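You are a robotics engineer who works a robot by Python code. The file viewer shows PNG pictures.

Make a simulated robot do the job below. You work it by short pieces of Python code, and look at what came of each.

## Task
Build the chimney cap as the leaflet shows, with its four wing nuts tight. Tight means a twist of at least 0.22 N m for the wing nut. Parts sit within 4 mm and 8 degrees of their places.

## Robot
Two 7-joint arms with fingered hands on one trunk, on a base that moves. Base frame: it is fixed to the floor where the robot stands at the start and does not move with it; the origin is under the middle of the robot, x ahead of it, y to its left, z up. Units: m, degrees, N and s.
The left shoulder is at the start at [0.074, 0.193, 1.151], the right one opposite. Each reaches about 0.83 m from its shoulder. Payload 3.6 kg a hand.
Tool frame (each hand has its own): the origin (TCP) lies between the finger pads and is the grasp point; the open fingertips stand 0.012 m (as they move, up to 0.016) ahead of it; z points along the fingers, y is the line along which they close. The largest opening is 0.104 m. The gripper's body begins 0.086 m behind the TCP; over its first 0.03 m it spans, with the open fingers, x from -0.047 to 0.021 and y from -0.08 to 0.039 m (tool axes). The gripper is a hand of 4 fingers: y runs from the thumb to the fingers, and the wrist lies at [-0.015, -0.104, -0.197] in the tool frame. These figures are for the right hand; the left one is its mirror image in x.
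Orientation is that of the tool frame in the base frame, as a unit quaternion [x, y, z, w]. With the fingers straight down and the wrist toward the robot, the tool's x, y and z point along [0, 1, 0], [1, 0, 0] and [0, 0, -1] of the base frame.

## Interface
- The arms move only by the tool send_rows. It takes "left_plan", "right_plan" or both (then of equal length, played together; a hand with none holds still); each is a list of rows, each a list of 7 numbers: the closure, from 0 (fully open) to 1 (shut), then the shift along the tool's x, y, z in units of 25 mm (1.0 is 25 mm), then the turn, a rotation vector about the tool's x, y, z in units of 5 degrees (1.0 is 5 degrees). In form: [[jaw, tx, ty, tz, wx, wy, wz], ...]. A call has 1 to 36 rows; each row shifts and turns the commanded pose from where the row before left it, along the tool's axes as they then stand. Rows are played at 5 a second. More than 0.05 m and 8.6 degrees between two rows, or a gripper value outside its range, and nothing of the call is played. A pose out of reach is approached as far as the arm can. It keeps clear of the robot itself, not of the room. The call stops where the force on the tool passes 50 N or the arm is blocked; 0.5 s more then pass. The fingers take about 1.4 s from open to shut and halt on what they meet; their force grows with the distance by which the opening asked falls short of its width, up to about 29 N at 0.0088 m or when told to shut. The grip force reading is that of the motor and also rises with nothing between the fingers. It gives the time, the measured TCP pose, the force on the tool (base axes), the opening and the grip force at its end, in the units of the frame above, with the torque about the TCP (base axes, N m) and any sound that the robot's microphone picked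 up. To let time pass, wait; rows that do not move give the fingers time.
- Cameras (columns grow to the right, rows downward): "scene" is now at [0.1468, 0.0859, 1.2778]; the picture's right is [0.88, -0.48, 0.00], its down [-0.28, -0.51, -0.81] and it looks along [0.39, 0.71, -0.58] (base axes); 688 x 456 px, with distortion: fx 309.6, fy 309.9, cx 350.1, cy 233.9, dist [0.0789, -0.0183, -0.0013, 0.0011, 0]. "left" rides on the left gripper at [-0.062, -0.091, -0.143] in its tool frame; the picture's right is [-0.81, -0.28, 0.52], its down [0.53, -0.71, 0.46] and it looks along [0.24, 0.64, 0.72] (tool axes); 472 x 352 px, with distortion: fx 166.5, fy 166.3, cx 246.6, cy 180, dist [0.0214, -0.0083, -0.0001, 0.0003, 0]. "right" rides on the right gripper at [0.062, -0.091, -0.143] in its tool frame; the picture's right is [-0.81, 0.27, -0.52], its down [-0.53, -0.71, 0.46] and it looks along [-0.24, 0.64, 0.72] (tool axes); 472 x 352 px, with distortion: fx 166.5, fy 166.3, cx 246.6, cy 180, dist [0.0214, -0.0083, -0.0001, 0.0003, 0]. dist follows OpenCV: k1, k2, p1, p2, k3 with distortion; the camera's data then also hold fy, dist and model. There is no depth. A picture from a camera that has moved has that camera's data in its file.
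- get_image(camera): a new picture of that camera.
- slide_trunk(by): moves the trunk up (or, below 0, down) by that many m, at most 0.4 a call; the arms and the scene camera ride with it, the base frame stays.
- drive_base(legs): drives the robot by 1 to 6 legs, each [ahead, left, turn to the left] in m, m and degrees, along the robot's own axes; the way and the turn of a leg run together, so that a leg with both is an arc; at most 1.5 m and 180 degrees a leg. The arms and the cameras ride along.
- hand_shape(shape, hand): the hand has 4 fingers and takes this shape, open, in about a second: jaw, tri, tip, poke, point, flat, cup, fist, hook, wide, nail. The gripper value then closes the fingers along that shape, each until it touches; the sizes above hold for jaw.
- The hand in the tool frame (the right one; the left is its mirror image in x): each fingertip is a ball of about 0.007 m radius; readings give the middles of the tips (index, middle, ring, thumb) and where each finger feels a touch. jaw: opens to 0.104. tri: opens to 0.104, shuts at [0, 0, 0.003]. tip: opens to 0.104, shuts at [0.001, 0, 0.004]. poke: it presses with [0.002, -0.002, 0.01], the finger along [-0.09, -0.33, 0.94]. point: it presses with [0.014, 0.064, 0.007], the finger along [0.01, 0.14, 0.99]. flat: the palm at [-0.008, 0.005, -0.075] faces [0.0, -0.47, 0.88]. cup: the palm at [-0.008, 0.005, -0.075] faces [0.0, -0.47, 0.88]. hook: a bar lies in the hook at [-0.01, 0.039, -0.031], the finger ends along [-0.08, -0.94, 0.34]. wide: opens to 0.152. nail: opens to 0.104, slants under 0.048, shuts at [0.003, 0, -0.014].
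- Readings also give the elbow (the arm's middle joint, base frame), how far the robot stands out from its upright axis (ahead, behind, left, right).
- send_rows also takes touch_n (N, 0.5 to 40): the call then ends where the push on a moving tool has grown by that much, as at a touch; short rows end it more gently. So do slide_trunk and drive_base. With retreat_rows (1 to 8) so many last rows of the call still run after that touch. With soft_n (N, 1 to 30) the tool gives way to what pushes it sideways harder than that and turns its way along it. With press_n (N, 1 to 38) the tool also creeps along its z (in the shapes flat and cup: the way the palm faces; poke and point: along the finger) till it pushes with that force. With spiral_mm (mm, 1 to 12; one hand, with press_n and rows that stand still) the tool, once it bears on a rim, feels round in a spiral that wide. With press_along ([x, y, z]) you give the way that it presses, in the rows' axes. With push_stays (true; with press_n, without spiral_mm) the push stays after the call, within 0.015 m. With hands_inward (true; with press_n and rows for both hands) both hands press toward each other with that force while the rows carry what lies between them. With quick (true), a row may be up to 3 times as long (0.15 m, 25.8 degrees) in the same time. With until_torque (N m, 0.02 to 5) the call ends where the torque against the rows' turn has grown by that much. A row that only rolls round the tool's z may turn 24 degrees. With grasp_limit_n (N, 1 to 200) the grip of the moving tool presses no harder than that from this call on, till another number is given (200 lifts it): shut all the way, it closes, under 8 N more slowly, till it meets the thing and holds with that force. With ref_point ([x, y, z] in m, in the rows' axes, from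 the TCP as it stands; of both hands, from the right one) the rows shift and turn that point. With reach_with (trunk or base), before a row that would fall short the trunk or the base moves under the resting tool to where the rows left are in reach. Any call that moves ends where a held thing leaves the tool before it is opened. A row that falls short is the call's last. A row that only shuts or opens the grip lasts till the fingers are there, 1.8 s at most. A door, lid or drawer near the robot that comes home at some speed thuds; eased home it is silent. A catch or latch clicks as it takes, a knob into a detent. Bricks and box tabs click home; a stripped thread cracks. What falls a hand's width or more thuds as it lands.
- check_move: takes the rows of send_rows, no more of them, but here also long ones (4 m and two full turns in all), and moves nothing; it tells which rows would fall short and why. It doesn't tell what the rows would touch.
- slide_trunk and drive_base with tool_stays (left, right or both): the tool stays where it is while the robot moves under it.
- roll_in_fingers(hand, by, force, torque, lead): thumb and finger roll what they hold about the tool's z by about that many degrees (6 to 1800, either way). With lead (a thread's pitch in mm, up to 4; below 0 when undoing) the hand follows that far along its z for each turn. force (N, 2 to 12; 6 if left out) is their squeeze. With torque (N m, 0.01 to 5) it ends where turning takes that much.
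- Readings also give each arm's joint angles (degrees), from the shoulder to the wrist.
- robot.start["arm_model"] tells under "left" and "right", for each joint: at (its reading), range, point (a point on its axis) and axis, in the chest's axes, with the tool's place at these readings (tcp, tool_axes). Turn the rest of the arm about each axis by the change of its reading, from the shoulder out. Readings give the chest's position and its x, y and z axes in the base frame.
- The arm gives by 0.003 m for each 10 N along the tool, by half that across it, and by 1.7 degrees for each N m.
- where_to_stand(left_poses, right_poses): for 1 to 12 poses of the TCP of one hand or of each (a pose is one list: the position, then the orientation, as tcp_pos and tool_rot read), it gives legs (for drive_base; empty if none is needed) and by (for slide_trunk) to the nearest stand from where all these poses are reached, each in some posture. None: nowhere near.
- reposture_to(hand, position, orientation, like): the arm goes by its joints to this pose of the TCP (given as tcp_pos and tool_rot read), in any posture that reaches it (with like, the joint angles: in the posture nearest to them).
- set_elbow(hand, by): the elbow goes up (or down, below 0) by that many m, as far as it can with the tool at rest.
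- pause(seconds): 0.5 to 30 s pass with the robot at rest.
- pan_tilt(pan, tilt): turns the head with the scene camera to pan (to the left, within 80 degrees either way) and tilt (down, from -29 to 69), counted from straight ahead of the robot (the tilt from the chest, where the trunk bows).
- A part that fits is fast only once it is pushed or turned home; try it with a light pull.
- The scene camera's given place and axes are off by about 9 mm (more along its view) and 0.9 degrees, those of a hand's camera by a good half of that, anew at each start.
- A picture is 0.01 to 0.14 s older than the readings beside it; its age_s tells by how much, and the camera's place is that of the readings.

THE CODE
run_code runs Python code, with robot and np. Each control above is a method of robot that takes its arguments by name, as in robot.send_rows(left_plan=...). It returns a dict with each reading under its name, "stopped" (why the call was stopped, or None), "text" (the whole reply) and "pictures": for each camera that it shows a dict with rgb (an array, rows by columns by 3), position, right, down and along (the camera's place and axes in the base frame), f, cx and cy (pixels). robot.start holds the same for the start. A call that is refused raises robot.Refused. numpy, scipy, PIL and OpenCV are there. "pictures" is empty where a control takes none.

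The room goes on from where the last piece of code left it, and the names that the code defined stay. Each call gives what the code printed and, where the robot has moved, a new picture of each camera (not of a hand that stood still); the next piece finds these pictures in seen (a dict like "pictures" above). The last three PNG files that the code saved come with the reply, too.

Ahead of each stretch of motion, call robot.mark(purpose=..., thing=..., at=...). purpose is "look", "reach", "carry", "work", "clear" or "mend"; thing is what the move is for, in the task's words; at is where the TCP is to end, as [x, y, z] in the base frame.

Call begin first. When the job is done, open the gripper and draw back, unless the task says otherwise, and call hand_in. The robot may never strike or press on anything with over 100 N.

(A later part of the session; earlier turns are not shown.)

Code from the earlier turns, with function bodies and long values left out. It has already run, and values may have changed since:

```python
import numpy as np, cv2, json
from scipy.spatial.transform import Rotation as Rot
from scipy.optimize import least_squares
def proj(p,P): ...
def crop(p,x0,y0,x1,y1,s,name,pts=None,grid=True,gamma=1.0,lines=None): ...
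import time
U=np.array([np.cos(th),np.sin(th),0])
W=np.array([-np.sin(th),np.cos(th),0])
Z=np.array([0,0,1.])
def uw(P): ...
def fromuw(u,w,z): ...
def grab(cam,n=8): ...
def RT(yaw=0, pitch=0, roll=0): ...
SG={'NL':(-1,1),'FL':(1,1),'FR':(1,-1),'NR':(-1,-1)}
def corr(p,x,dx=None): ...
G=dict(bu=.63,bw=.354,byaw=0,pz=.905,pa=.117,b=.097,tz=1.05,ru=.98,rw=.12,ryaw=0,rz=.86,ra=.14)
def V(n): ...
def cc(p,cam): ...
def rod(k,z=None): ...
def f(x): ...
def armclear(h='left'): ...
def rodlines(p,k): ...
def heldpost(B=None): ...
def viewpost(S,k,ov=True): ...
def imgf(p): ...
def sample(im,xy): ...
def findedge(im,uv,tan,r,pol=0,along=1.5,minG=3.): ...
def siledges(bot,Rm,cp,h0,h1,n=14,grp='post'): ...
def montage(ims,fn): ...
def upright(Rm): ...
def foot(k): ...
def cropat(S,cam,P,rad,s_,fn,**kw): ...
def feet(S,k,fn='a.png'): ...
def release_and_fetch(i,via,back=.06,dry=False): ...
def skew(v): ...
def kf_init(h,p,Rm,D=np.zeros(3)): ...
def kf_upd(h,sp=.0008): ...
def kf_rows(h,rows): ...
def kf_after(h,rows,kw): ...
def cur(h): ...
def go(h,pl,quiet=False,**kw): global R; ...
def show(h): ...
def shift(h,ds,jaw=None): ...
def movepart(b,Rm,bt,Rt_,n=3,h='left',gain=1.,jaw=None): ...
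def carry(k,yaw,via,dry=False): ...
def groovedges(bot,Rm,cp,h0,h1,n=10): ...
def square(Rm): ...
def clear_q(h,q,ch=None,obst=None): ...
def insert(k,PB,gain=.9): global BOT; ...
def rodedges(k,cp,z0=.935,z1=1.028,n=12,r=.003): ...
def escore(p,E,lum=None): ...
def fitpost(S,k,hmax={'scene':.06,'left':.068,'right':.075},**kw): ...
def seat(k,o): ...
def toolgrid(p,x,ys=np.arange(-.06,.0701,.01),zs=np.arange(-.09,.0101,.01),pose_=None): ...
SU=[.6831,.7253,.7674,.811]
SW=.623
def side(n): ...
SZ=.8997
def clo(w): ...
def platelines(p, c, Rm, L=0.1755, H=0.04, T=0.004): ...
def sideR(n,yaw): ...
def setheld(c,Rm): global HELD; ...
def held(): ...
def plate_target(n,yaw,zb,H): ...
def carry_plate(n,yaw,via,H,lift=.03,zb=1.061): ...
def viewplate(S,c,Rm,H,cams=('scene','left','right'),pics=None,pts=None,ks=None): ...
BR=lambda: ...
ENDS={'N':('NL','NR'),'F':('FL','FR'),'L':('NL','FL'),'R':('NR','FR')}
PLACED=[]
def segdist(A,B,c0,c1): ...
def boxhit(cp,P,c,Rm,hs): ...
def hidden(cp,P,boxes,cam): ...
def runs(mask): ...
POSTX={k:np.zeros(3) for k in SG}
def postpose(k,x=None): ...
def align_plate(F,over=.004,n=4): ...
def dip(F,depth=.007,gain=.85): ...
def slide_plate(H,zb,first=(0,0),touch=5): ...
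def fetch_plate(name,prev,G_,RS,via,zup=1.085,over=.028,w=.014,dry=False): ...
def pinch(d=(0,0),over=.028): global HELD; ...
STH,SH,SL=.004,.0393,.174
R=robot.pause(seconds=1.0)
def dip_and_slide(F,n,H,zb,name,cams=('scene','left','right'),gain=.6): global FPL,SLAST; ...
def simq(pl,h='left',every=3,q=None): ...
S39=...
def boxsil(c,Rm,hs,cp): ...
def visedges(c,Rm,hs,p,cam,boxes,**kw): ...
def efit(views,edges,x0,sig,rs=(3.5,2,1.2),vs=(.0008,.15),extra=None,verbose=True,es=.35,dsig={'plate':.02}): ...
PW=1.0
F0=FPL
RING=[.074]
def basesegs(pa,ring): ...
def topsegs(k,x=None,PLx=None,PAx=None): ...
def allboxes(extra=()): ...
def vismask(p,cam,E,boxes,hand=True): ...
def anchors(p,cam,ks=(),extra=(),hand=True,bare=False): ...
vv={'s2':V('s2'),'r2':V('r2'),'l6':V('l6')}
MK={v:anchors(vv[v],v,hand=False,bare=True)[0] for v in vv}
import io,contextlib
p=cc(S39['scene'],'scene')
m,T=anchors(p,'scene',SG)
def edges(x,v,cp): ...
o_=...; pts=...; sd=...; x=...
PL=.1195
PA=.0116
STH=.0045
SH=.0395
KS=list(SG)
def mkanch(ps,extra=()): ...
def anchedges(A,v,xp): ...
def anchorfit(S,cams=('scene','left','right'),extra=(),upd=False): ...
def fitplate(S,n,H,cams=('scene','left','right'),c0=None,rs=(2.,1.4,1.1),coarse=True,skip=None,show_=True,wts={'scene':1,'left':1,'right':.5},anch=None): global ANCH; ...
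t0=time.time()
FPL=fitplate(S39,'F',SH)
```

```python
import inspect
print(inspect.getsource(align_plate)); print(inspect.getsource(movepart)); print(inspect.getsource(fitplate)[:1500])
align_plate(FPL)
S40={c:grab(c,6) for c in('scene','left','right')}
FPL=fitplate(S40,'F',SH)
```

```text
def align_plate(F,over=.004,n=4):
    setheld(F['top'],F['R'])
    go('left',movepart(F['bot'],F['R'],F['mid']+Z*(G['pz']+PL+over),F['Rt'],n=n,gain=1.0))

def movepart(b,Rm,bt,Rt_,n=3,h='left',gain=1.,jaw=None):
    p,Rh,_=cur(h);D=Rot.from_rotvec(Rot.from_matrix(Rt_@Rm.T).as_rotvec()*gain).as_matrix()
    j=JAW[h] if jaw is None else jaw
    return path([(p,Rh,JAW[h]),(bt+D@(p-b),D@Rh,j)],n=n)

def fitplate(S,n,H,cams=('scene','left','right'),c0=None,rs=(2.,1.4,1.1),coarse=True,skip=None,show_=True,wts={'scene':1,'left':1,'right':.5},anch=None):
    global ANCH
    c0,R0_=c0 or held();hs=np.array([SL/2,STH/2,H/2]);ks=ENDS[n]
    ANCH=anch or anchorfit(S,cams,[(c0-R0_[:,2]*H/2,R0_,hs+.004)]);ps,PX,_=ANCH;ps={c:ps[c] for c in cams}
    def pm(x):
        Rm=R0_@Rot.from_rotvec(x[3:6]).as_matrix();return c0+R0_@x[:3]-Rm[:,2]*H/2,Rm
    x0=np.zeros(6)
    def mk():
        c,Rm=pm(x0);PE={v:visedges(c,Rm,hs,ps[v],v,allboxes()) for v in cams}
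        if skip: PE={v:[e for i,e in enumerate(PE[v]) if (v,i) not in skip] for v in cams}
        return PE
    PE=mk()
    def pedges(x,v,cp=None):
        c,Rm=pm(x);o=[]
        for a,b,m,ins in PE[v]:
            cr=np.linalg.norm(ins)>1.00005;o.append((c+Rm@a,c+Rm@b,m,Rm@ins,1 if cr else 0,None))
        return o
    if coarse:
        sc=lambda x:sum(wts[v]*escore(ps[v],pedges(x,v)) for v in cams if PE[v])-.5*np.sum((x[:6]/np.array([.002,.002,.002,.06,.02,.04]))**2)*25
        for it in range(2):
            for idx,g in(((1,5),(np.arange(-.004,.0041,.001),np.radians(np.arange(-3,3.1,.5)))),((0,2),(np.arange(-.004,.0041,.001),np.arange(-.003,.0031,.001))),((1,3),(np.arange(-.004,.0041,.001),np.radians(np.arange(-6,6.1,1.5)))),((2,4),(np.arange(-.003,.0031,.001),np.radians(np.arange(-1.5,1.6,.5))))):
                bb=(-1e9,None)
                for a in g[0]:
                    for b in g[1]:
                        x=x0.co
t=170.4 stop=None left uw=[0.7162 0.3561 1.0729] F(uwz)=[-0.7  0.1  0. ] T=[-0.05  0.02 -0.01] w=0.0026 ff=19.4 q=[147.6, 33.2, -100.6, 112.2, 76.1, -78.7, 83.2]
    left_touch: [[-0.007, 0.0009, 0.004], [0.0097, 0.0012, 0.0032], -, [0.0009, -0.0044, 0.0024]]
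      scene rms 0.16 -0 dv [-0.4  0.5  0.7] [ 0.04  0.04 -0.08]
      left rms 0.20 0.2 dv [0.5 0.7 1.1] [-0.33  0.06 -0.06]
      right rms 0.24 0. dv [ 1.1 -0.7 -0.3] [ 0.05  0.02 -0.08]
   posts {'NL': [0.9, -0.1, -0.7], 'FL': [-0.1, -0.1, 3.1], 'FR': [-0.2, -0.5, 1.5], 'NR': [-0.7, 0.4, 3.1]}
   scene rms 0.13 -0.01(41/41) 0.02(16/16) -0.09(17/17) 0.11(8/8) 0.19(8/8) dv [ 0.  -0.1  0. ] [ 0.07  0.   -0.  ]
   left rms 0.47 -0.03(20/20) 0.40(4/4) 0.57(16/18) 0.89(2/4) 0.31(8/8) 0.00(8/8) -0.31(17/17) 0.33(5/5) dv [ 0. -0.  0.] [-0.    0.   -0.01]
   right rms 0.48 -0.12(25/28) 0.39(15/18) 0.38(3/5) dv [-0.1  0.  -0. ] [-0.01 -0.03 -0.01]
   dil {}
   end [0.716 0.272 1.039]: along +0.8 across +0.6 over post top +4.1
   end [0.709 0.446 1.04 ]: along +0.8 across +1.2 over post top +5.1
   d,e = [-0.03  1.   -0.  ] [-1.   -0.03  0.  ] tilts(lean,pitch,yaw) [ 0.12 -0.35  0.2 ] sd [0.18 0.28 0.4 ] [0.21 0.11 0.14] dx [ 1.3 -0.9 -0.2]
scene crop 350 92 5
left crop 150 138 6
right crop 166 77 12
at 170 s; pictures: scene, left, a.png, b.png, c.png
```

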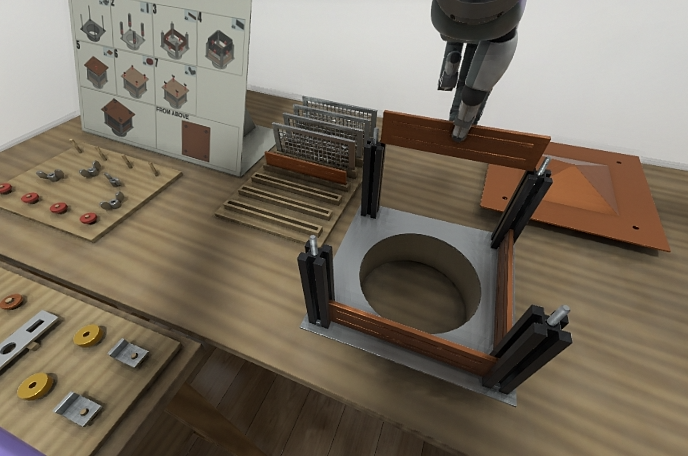

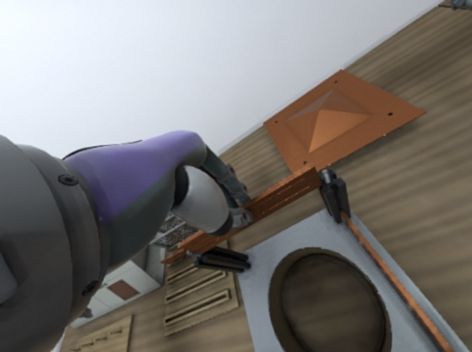

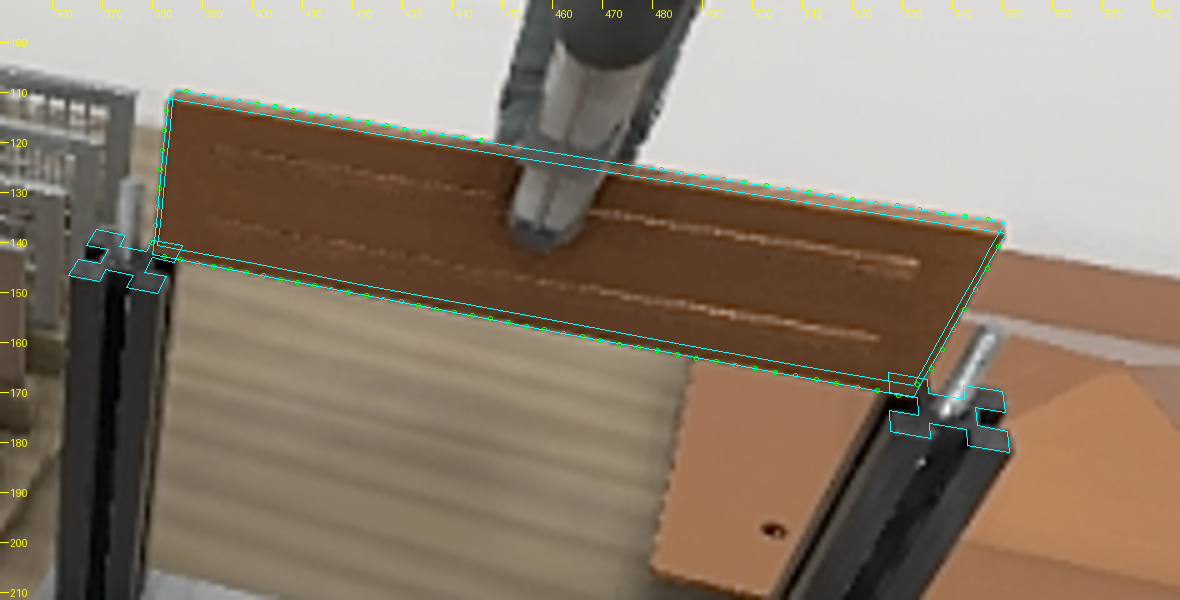

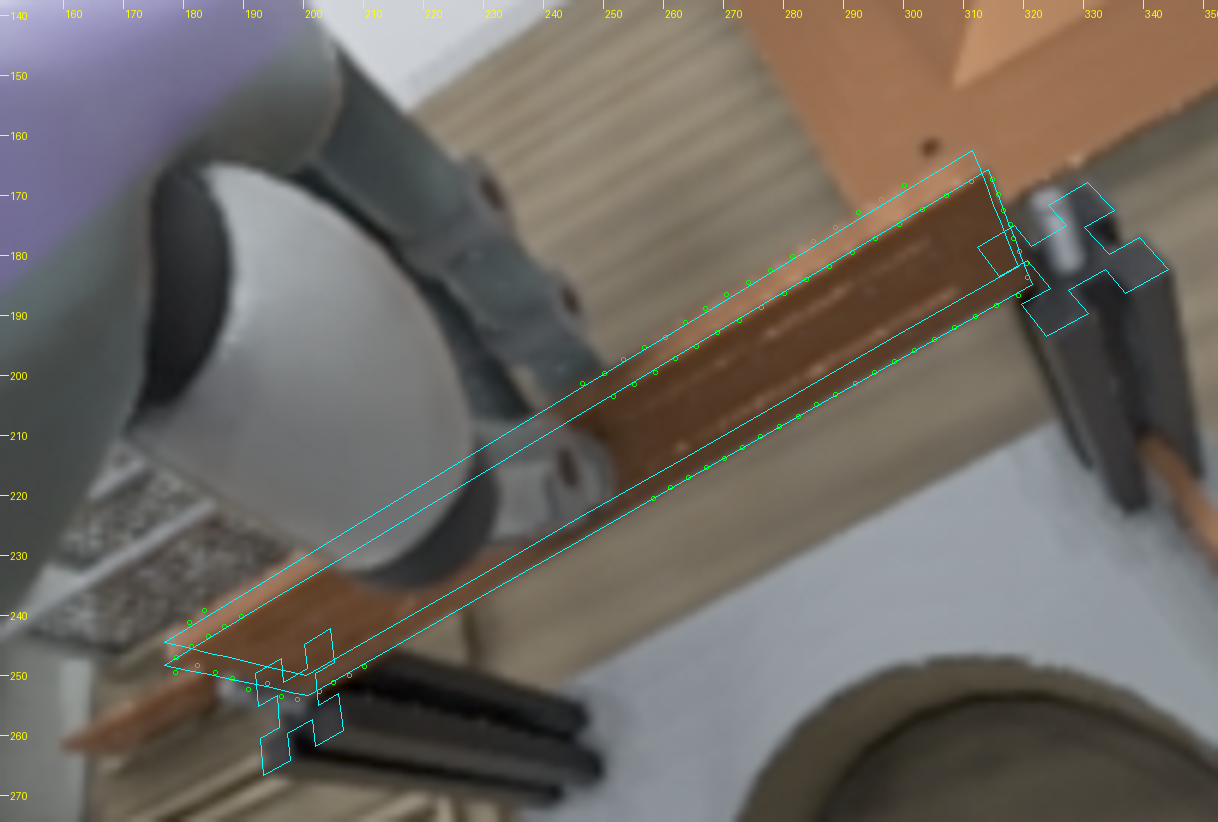

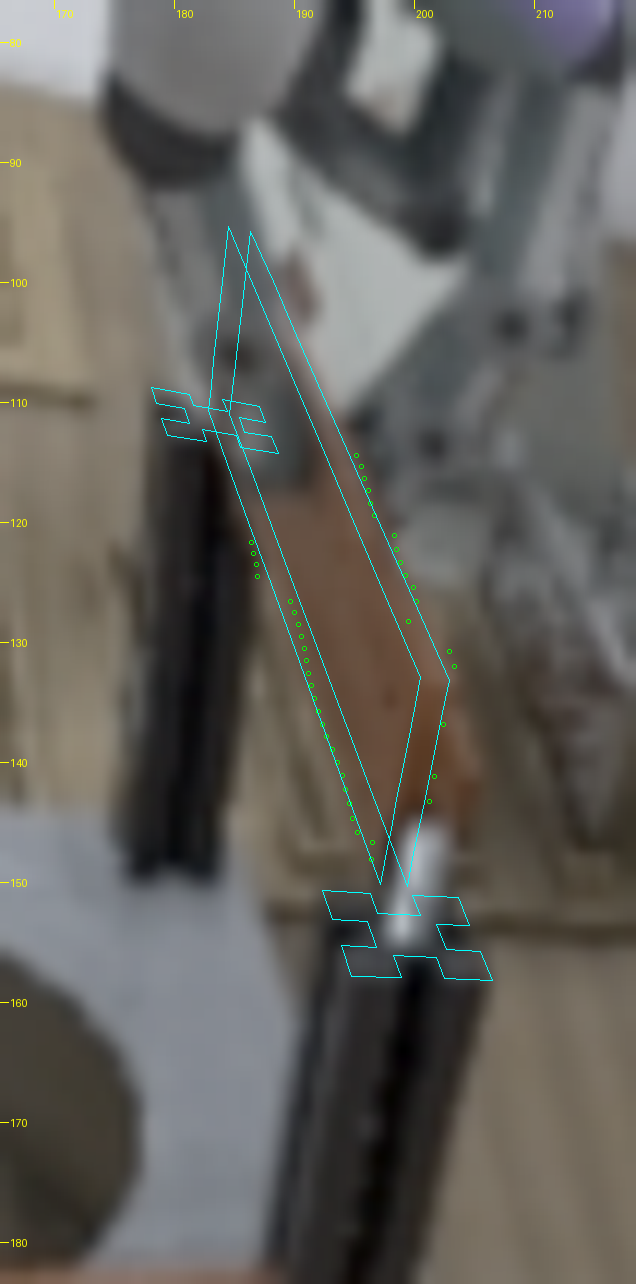

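```python
ok=dip_and_slide(FPL,'F',SH,G['pz'],'strip 3');print(ok)
```

```text
t=171.9 stop=None left uw=[0.7159 0.3571 1.0617] F(uwz)=[ 0.3  0.5 -1.1] T=[0.01 0.03 0.02] w=0.0022 ff=19.8 q=[146.4, 33.2, -101.2, 112.8, 74.6, -78.2, 84.1]
    left_touch: [[-0.0065, 0.0008, 0.0044], [0.0101, 0.0011, 0.0029], -, [0.0008, -0.0046, 0.0024]]
      scene rms 0.17 -0 dv [-0.4  0.2  0.7] [ 0.03  0.06 -0.06]
      left rms 0.19 0.0 dv [-0.   0.1  0.6] [-0.26  0.14 -0.11]
      right rms 0.26 0. dv [ 0.6 -1.2 -0.5] [ 0.04  0.1  -0.1 ]
   posts {'NL': [1.0, -0.1, 0.1], 'FL': [-0.2, -0.2, 3.0], 'FR': [-0.4, -0.5, 1.1], 'NR': [-0.5, 0.4, 2.7]}
   scene rms 0.18 0.01(40/40) 0.05(15/16) -0.08(17/17) -0.12(7/7) -0.17(7/7) dv [-0.  -0.1 -0. ] [ 0.08 -0.   -0.  ]
   left rms 0.56 -0.06(19/20) -0.02(2/2) 0.98(11/18) 0.65(1/4) 1.22(6/7) 0.13(6/7) -0.16(16/17) 0.51(4/5) dv [0.1 0.2 0. ] [-0.01  0.02 -0.  ]
   right rms 0.71 0.60(14/25) 0.37(9/18) 0.70(3/3) dv [ 0.1 -0.   0. ] [0.   0.02 0.  ]
   dil {}
   end [0.715 0.272 1.028]: along +1.0 across +0.8 over post top -7.0
   end [0.709 0.446 1.03 ]: along +1.0 across +0.9 over post top -4.9
   d,e = [-0.03  1.   -0.  ] [-1.   -0.03  0.  ] tilts(lean,pitch,yaw) [ 0.7  -0.67  0.04] sd [0.22 0.36 0.51] [0.22 0.14 0.18] dx [-1.  -0.6  0.6]
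t=177.5 stop=stopped in row 12 (left hand): the force on the tool changed by as much as was asked; the commanded pose now lies on the row's line, as far along as the tool got left uw=[0.7166 0.3572 0.9495] F(uwz)=[-0.6  0.2  0.7] T=[-0.01  0.03  0.04] w=0.0007 ff=19.8 q=[134.8, 32.4, -108.6, 116.4, 58.1, -73.2, 94.2]
    left_touch: [[-0.0097, -0.0001, 0.0036], [0.0079, -0.0003, 0.0027], -, [0.0001, -0.004, 0.0019]]
   elbow [0.539 0.645 1.214] wrist [0.607 0.373 1.145] axis-to-rod {'NL': 0.128, 'FL': 0.155, 'FR': 0.179, 'NR': 0.167}
   lower edge over its seat mm 0.7
left crop 152 140 6
right crop 163 120 12
True
at 177 s; pictures: scene, left, a.png, b.png
```

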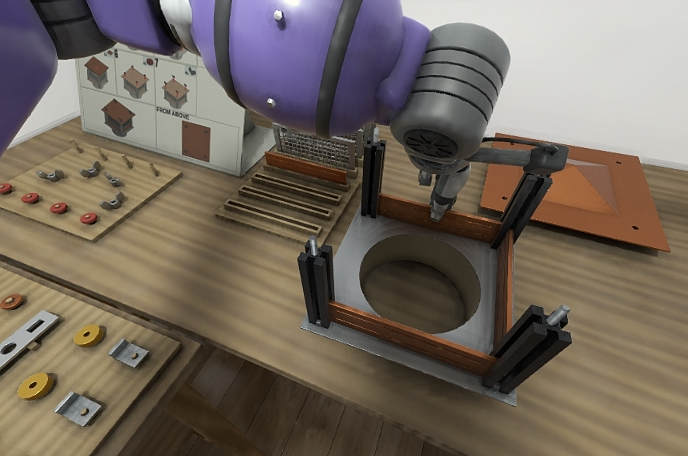

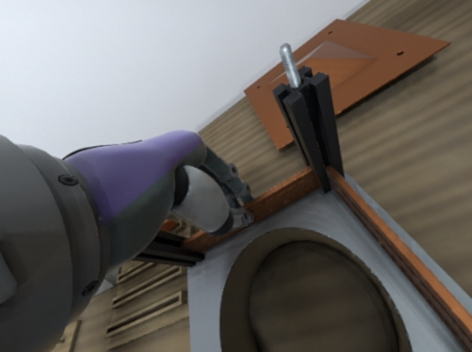

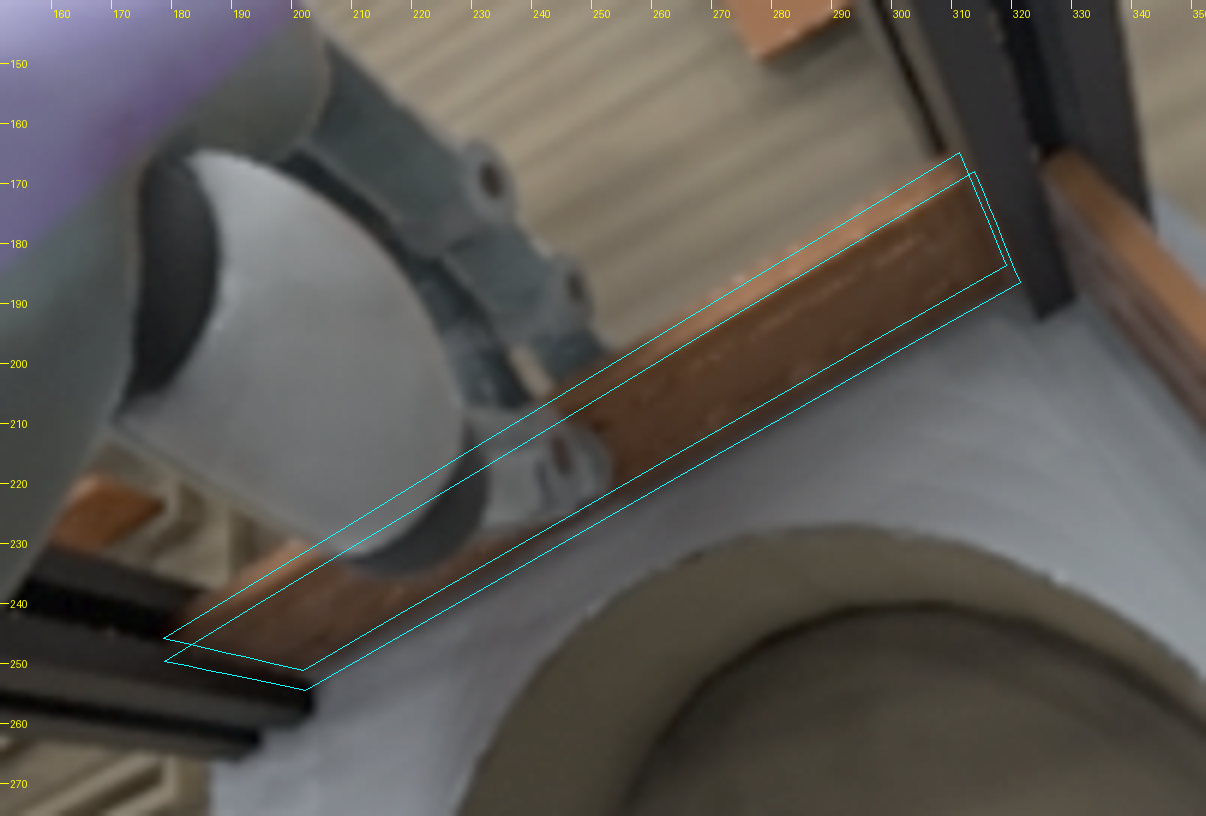

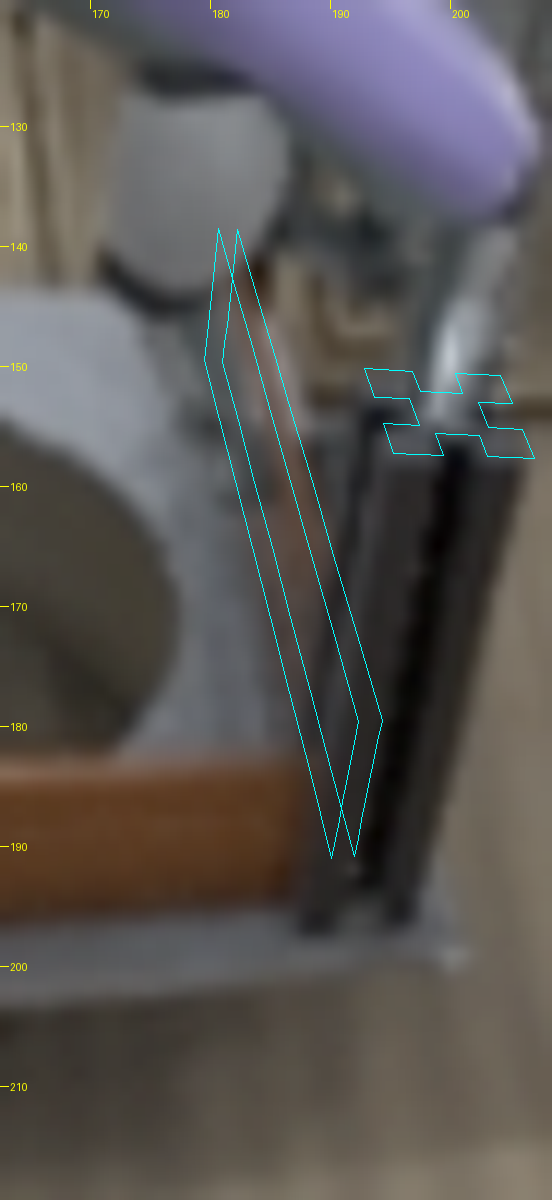

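```python
PLACED.append((side('F')+Z*(G['pz']+SH/2),FPL['Rt'],np.array([SL/2,STH/2+.001,SH/2])))
RS=RT(0,24);print(uw(RS[:,2]).round(2),uw(RS[:,1]).round(2))
G4=fromuw(SU[3]-.0005,SW,SZ-.0105)-RS@np.array([0,-.001,.0035])
print(uw(G4))
S41=fetch_plate('strip 4','strip 3',G4,RS,[(fromuw(.775,.54,1.08),RT(0,10))],over=.028,w=.013)
if S41:
    viewplate(S41,fromuw(SU[3],SW,SZ),np.array([W,-U,Z]).T,SH,cams=('scene','left'))
```

```text
[ 0.41  0.   -0.91] [0.91 0.   0.41]
[0.81   0.623  0.8928]
17
   CHECK: every row is in reach
t=182.6 stop=None left uw=[0.8104 0.6214 0.92  ] F(uwz)=[ 0.4 -0.3  0.1] T=[ 0.02 -0.02  0.03] w=0.0143 ff=0.0 q=[122.1, 70.3, -110.0, 108.1, 20.8, -37.7, 80.5]
   elbow [0.404 0.788 1.144] wrist [0.635 0.637 1.057] axis-to-rod {'NL': 0.223, 'FL': 0.198, 'FR': 0.383, 'NR': 0.371}
[[-0.0084, 0.0129, 0.0039], [0.0082, 0.0126, 0.0044], [0.025, -0.0072, -0.0554], [0.0004, -0.0156, 0.0034]] err [ 0.4 -1.6 -0.8]
scene crop 241 133 10
left crop 169 155 6
at 183 s; pictures: scene, left, a.png, b.png
```

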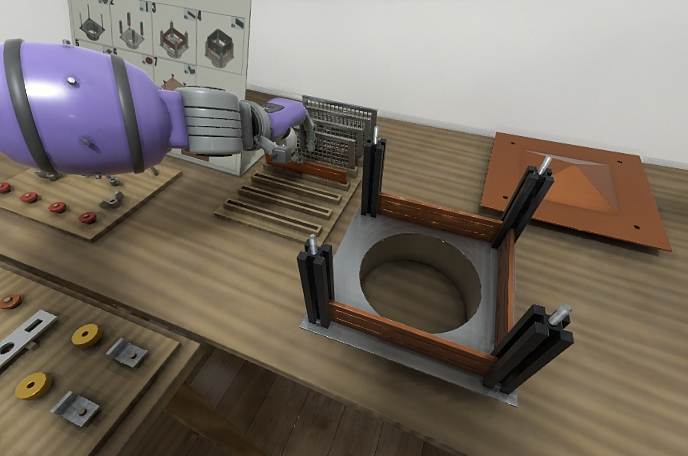

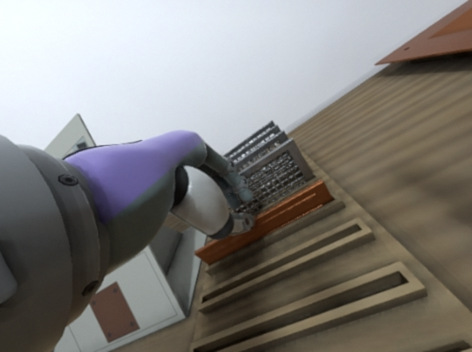

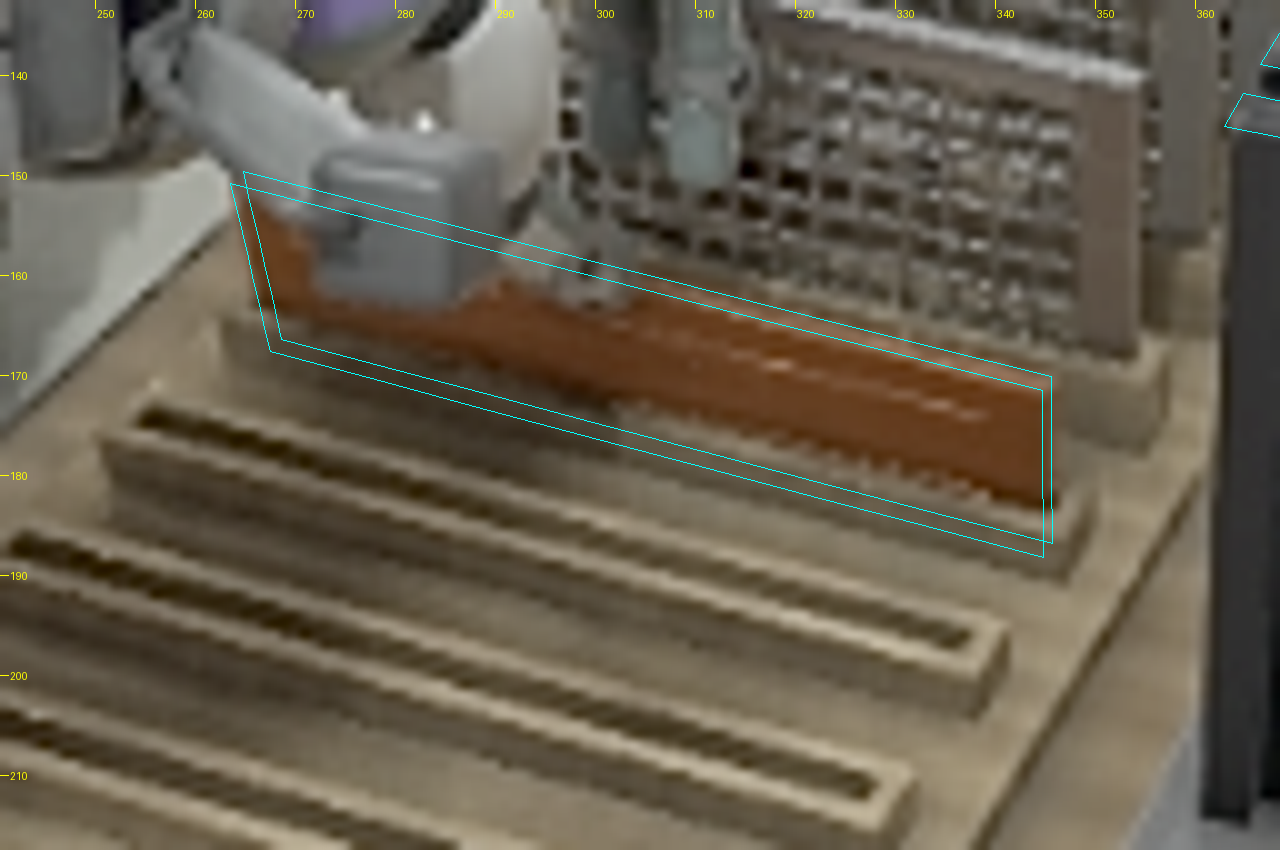

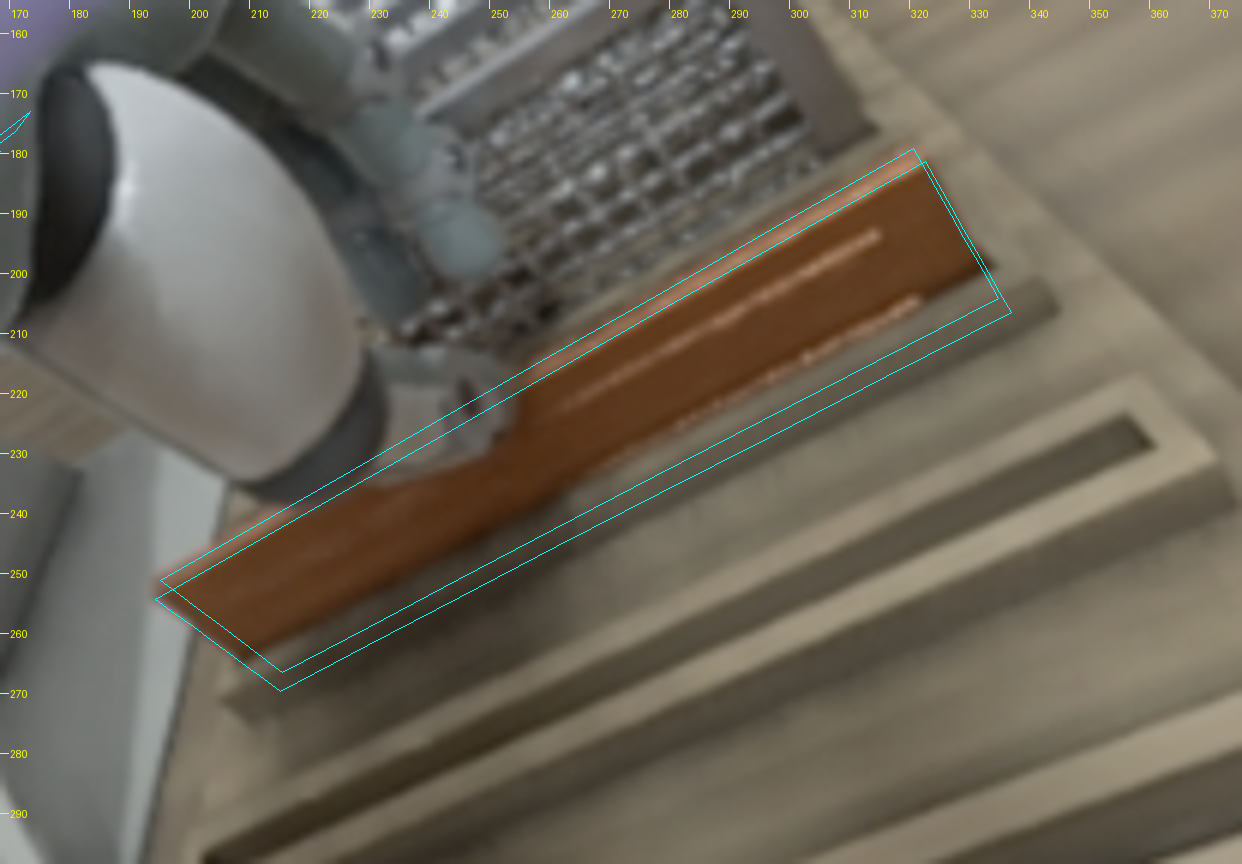

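```python
go('left',shift('left',[(0,.0005,-.008),(0,0,-.01),(0,0,-.006),(0,0,-.004)]),touch_n=3)
if not R['stopped']:
    go('left',[[1,0,0,0,0,0,0]],grasp_limit_n=7)
    print(R['left_fingertips'])
S42={c:grab(c,4) for c in('scene','left')}
viewplate(S42,fromuw(SU[3],SW,SZ),np.array([W,-U,Z]).T,SH,cams=('scene','left'))
```

```text
t=184.1 stop=None left uw=[0.8097 0.6225 0.8932] F(uwz)=[0.2 0.2 0. ] T=[-0.03 -0.01  0.01] w=0.0143 ff=0.2 q=[117.0, 69.3, -108.8, 106.3, 14.7, -36.5, 85.1]
t=185.2 stop=None left uw=[0.8093 0.6229 0.8929] F(uwz)=[-1.1 -0.2 -0.7] T=[-0.    0.02  0.02] w=0.0041 ff=7.1 q=[117.1, 69.3, -108.9, 106.3, 14.8, -36.5, 85.0]
    left_mean force: [-0.28, -0.29, 0.11]
    left_touch: [[-0.0089, 0.0035, 0.0015], [0.0087, 0.0031, 0.0018], -, [-0.0003, -0.0048, 0.0055]]
[[-0.009, 0.0083, 0.0031], [0.0076, 0.0075, 0.0037], [0.0251, -0.007, -0.057], [-0.0003, -0.01, 0.0032]]
scene crop 241 133 10
left crop 153 132 6
at 185 s; pictures: scene, left, a.png, b.png
```

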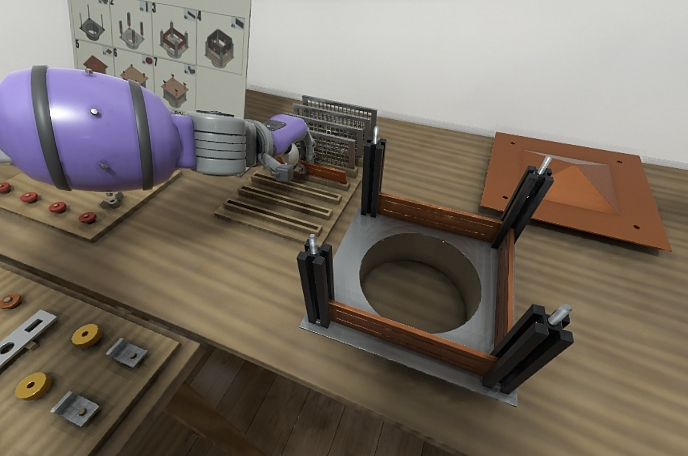

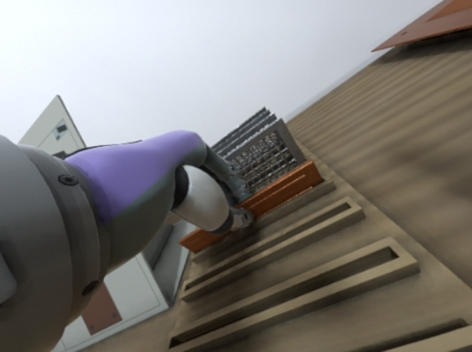

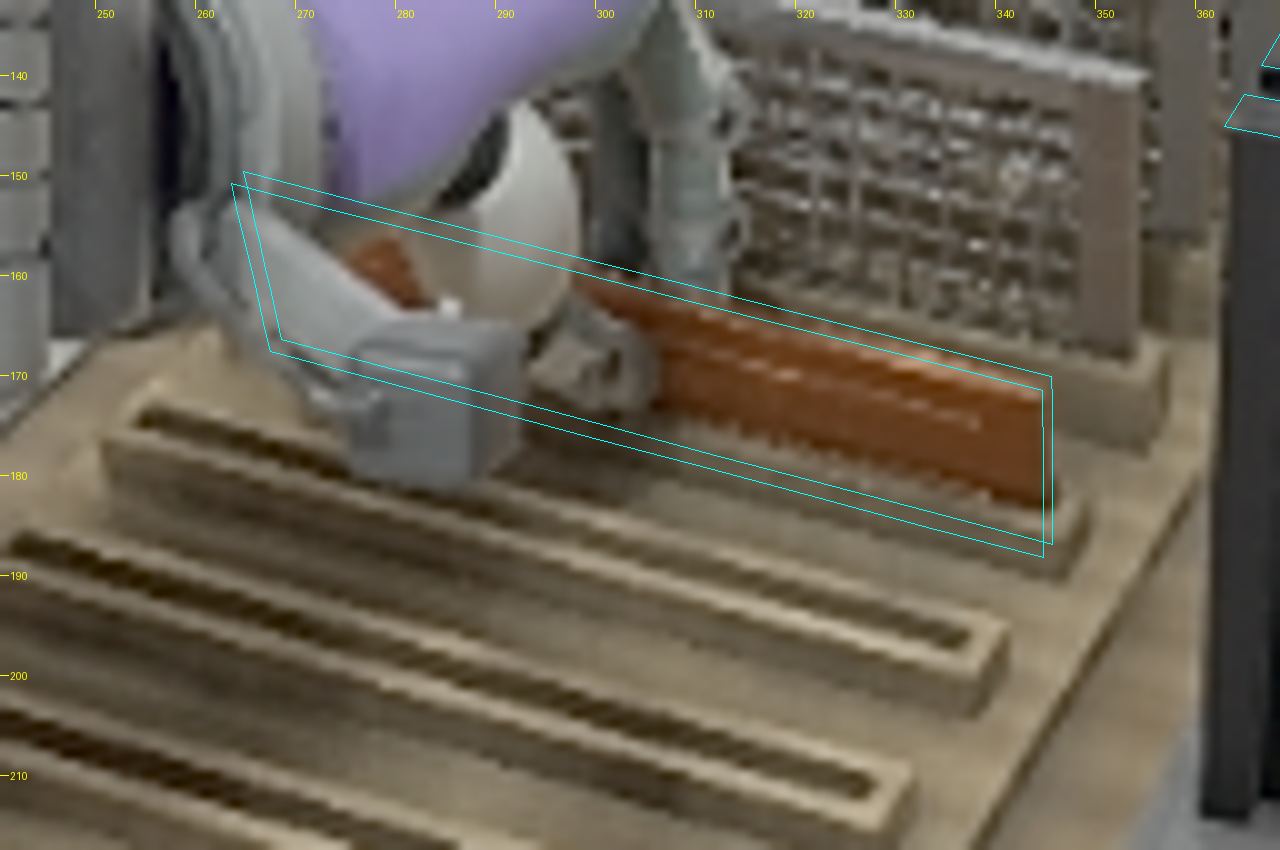

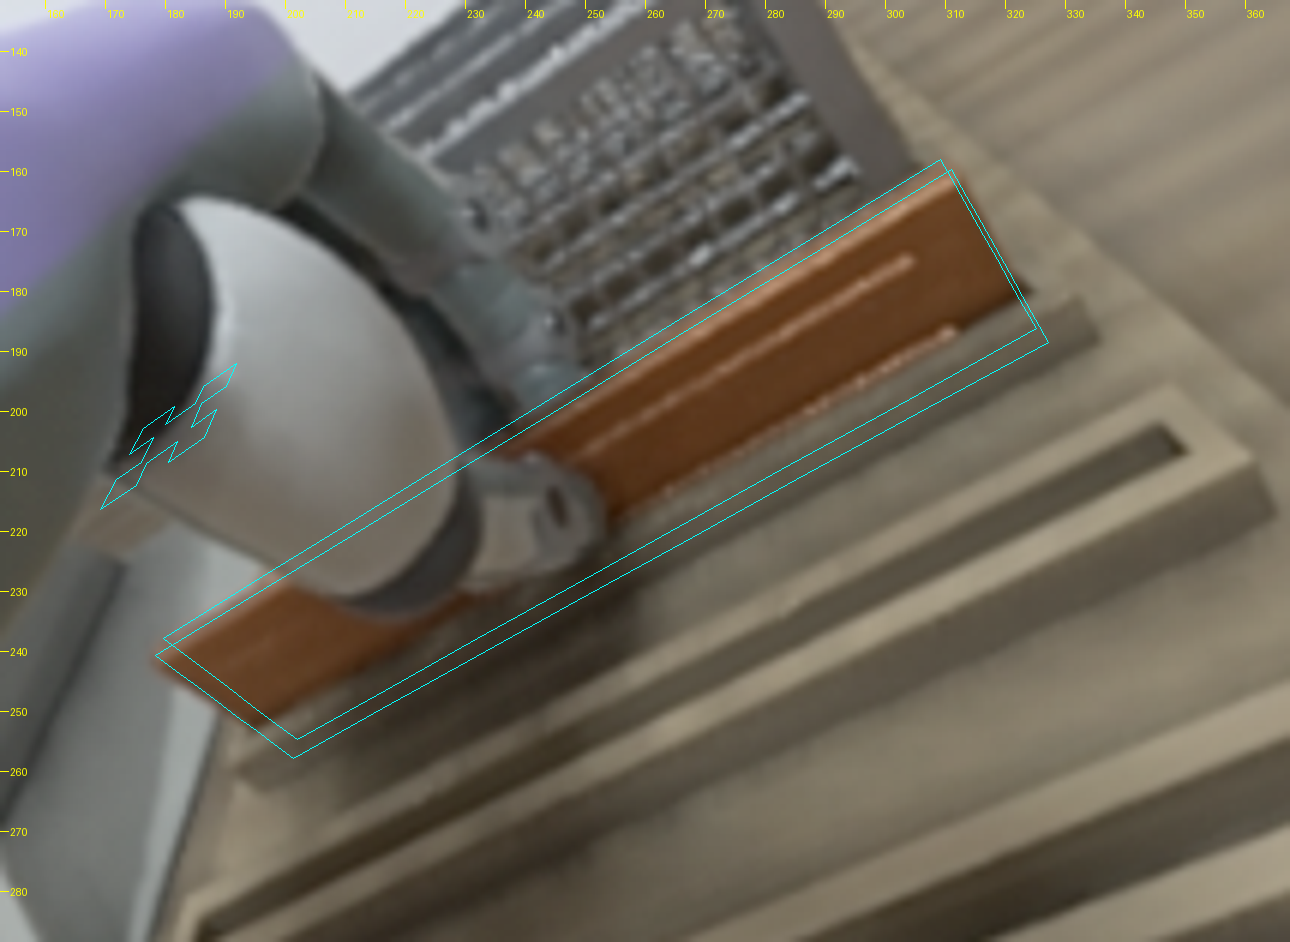

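```python
p0,R0_,_=cur('left');gc=np.array([0,-.001,.0035]);c0=p0+R0_@gc
wp=lambda du,dz,pit:(c0+U*du+Z*dz-RT(0,pit)@gc,RT(0,pit),1)
pl=[(p0,R0_,1),wp(0,.005,23.5),wp(0,.011,22),wp(-.002,.019,19),wp(-.007,.031,14),wp(-.012,.045,9),wp(-.015,.056,5)]
robot.mark(purpose='carry',thing='strip 4',at=plate_target('L',-90,1.061,SH)[0].tolist())
go('left',pl);print(R['left_fingertips'])
HELD=(np.array([0.0008,-.0003,-.0065]),np.diag([1.,-1,-1]))
S43={c:grab(c,4) for c in('scene','left')}
c,Rm=held();viewplate(S43,c,Rm,SH,cams=('scene','left'))
```

```text
t=186.9 stop=None left uw=[0.7966 0.6236 0.9469] F(uwz)=[-0.4 -0.6 -1.8] T=[-0.    0.02 -0.02] w=0.0037 ff=7.0 q=[133.9, 65.1, -112.8, 100.3, 63.8, -47.4, 48.9]
    left_touch: [[-0.0077, 0.0014, 0.0026], [0.0085, 0.0024, 0.003], -, [0.0, -0.0035, 0.004]]
[[-0.0075, 0.0069, 0.0031], [0.0094, 0.0068, 0.0045], [0.0252, -0.0039, -0.0665], [-0.0003, -0.01, 0.0032]]
scene crop 231 114 10
left crop 153 135 6
at 187 s; pictures: scene, left, a.png, b.png
```

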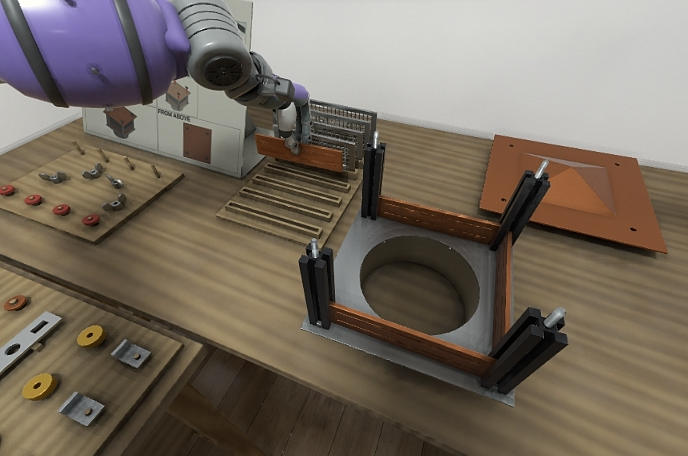

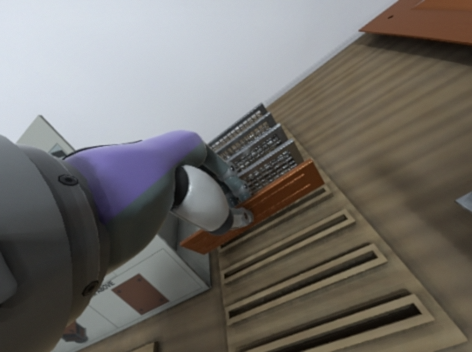

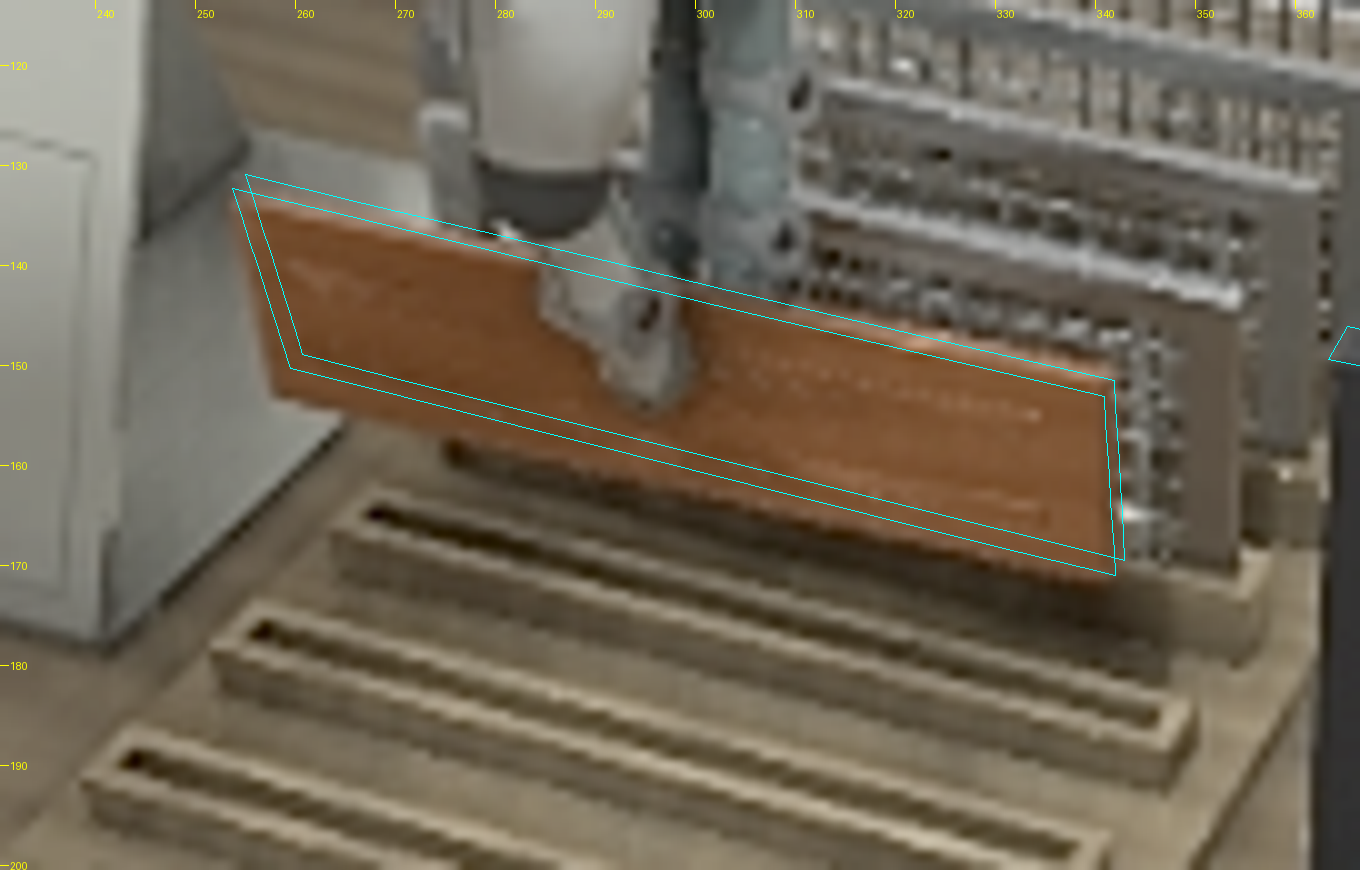

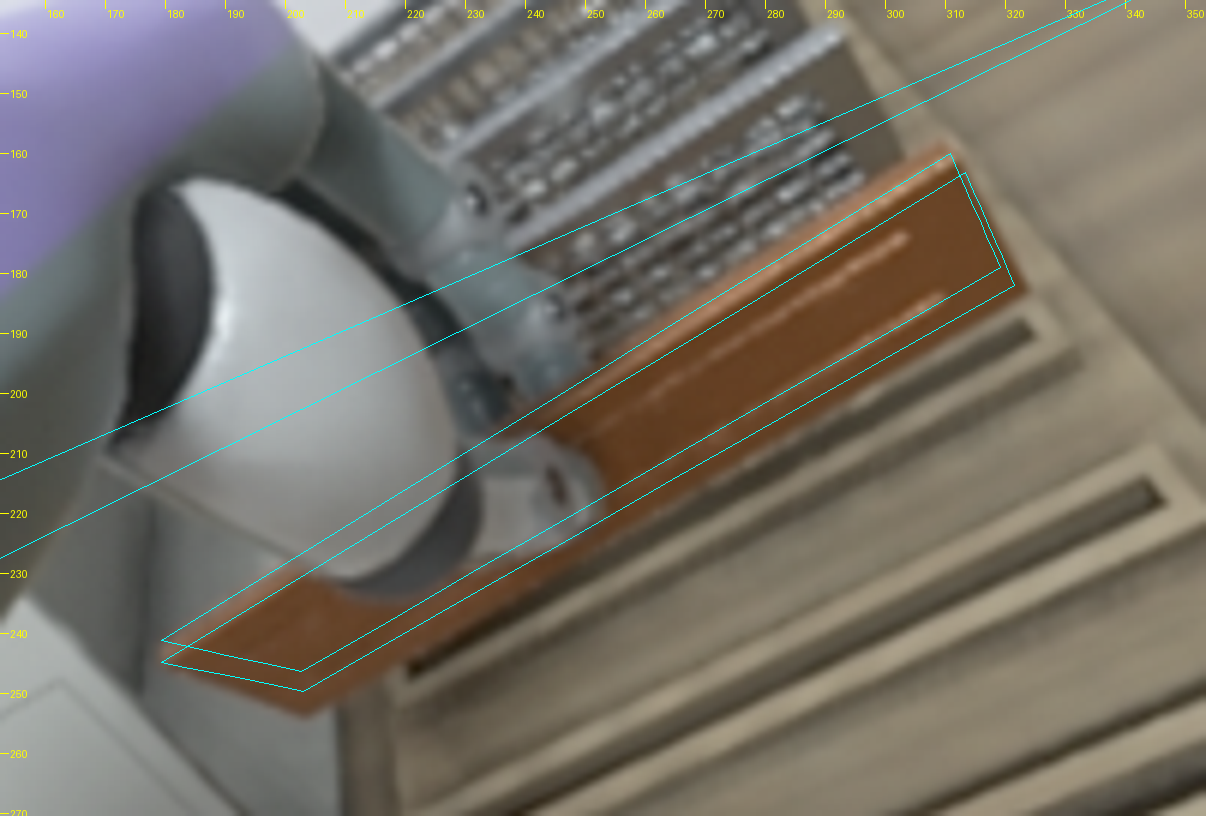

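```python
pl=carry_plate('L',-90,[(fromuw(.77,.62,1.04),RT(-15,0)),(fromuw(.695,.565,1.103),RT(-52,0))],SH,lift=.0001,zb=1.058)
pl=pl[3:]
print([ (uw(p[0]).round(3).tolist()) for p in pl[::2]])
if pl:
    go('left',pl,grasp_limit_n=20);armclear()
    S44={c:grab(c,6) for c in('scene','left','right')}
    FPL=fitplate(S44,'L',SH)
```

```text
21
   CHECK: every row is in reach
[[0.796, 0.623, 0.948], [0.793, 0.623, 0.965], [0.777, 0.621, 1.025], [0.755, 0.614, 1.062], [0.729, 0.596, 1.089], [0.701, 0.571, 1.102], [0.668, 0.532, 1.103], [0.632, 0.478, 1.102], [0.614, 0.45, 1.099]]
t=190.8 stop=None left uw=[0.6141 0.4504 1.0924] F(uwz)=[ 0.8 -1.  -0.8] T=[0.02 0.   0.02] w=0.0016 ff=20.2 q=[142.5, 60.9, -93.4, 111.6, 128.6, -70.9, -36.4]
    left_touch: [[-0.0072, 0.0028, 0.0033], [0.008, 0.0019, 0.0034], -, [0.0003, -0.0042, 0.0032]]
   elbow [0.434 0.763 1.223] wrist [0.625 0.556 1.288] axis-to-rod {'NL': 0.271, 'FL': 0.268, 'FR': 0.385, 'NR': 0.375}
      scene rms 0.19 0. dv [-0.5  0.7  0.1] [ 0.1   0.03 -0.12]
      left rms 0.25 -0. dv [-0.2  0.3  0.4] [-0.1   0.2  -0.13]
      right rms 0.26 0. dv [ 1.5 -0.8 -1.1] [ 0.09  0.04 -0.13]
   posts {'NL': [0.7, -0.1, 0.0], 'FL': [0.6, 0.2, 2.7], 'FR': [-0.1, -0.5, 3.1], 'NR': [-0.5, 0.2, 2.1]}
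   scene rms 0.42 0.23(19/19) 0.09(13/14) 0.24(19/23) 0.10(1/5) 0.09(8/8) -0.33(17/17) -0.57(2/2) 0.34(10/12) dv [-0.1 -0.1  0. ] [ 0.01 -0.02 -0.  ]
   left rms 0.40 -0.02(20/20) -0.13(3/3) 0.29(17/17) 0.42(3/3) 0.03(8/8) 0.04(8/8) -0.46(18/19) -0.21(4/4) dv [ 0. -0.  0.] [ 0.  0. -0.]
   right rms 0.41 -0.32(14/14) -0.50(15/15) -0.39(41/41) 0.13(7/8) 0.11(8/8) dv [0.  0.1 0. ] [-0.03  0.   -0.01]
   dil {}
   end [0.528 0.445 1.059]: along -0.7 across -0.7 over post top +24.7
   end [0.701 0.46  1.06 ]: along -0.9 across +7.5 over post top +25.0
   d,e = [1.   0.04 0.  ] [-0.04  1.    0.  ] tilts(lean,pitch,yaw) [7.16 0.08 2.72] sd [0.16 0.14 0.2 ] [0.17 0.1  0.06] dx [-0.2 -2.7 -0.3]
scene crop 293 75 6
left crop 151 131 6
right crop 55 44 9
at 191 s; pictures: scene, left, a.png, b.png, c.png
```

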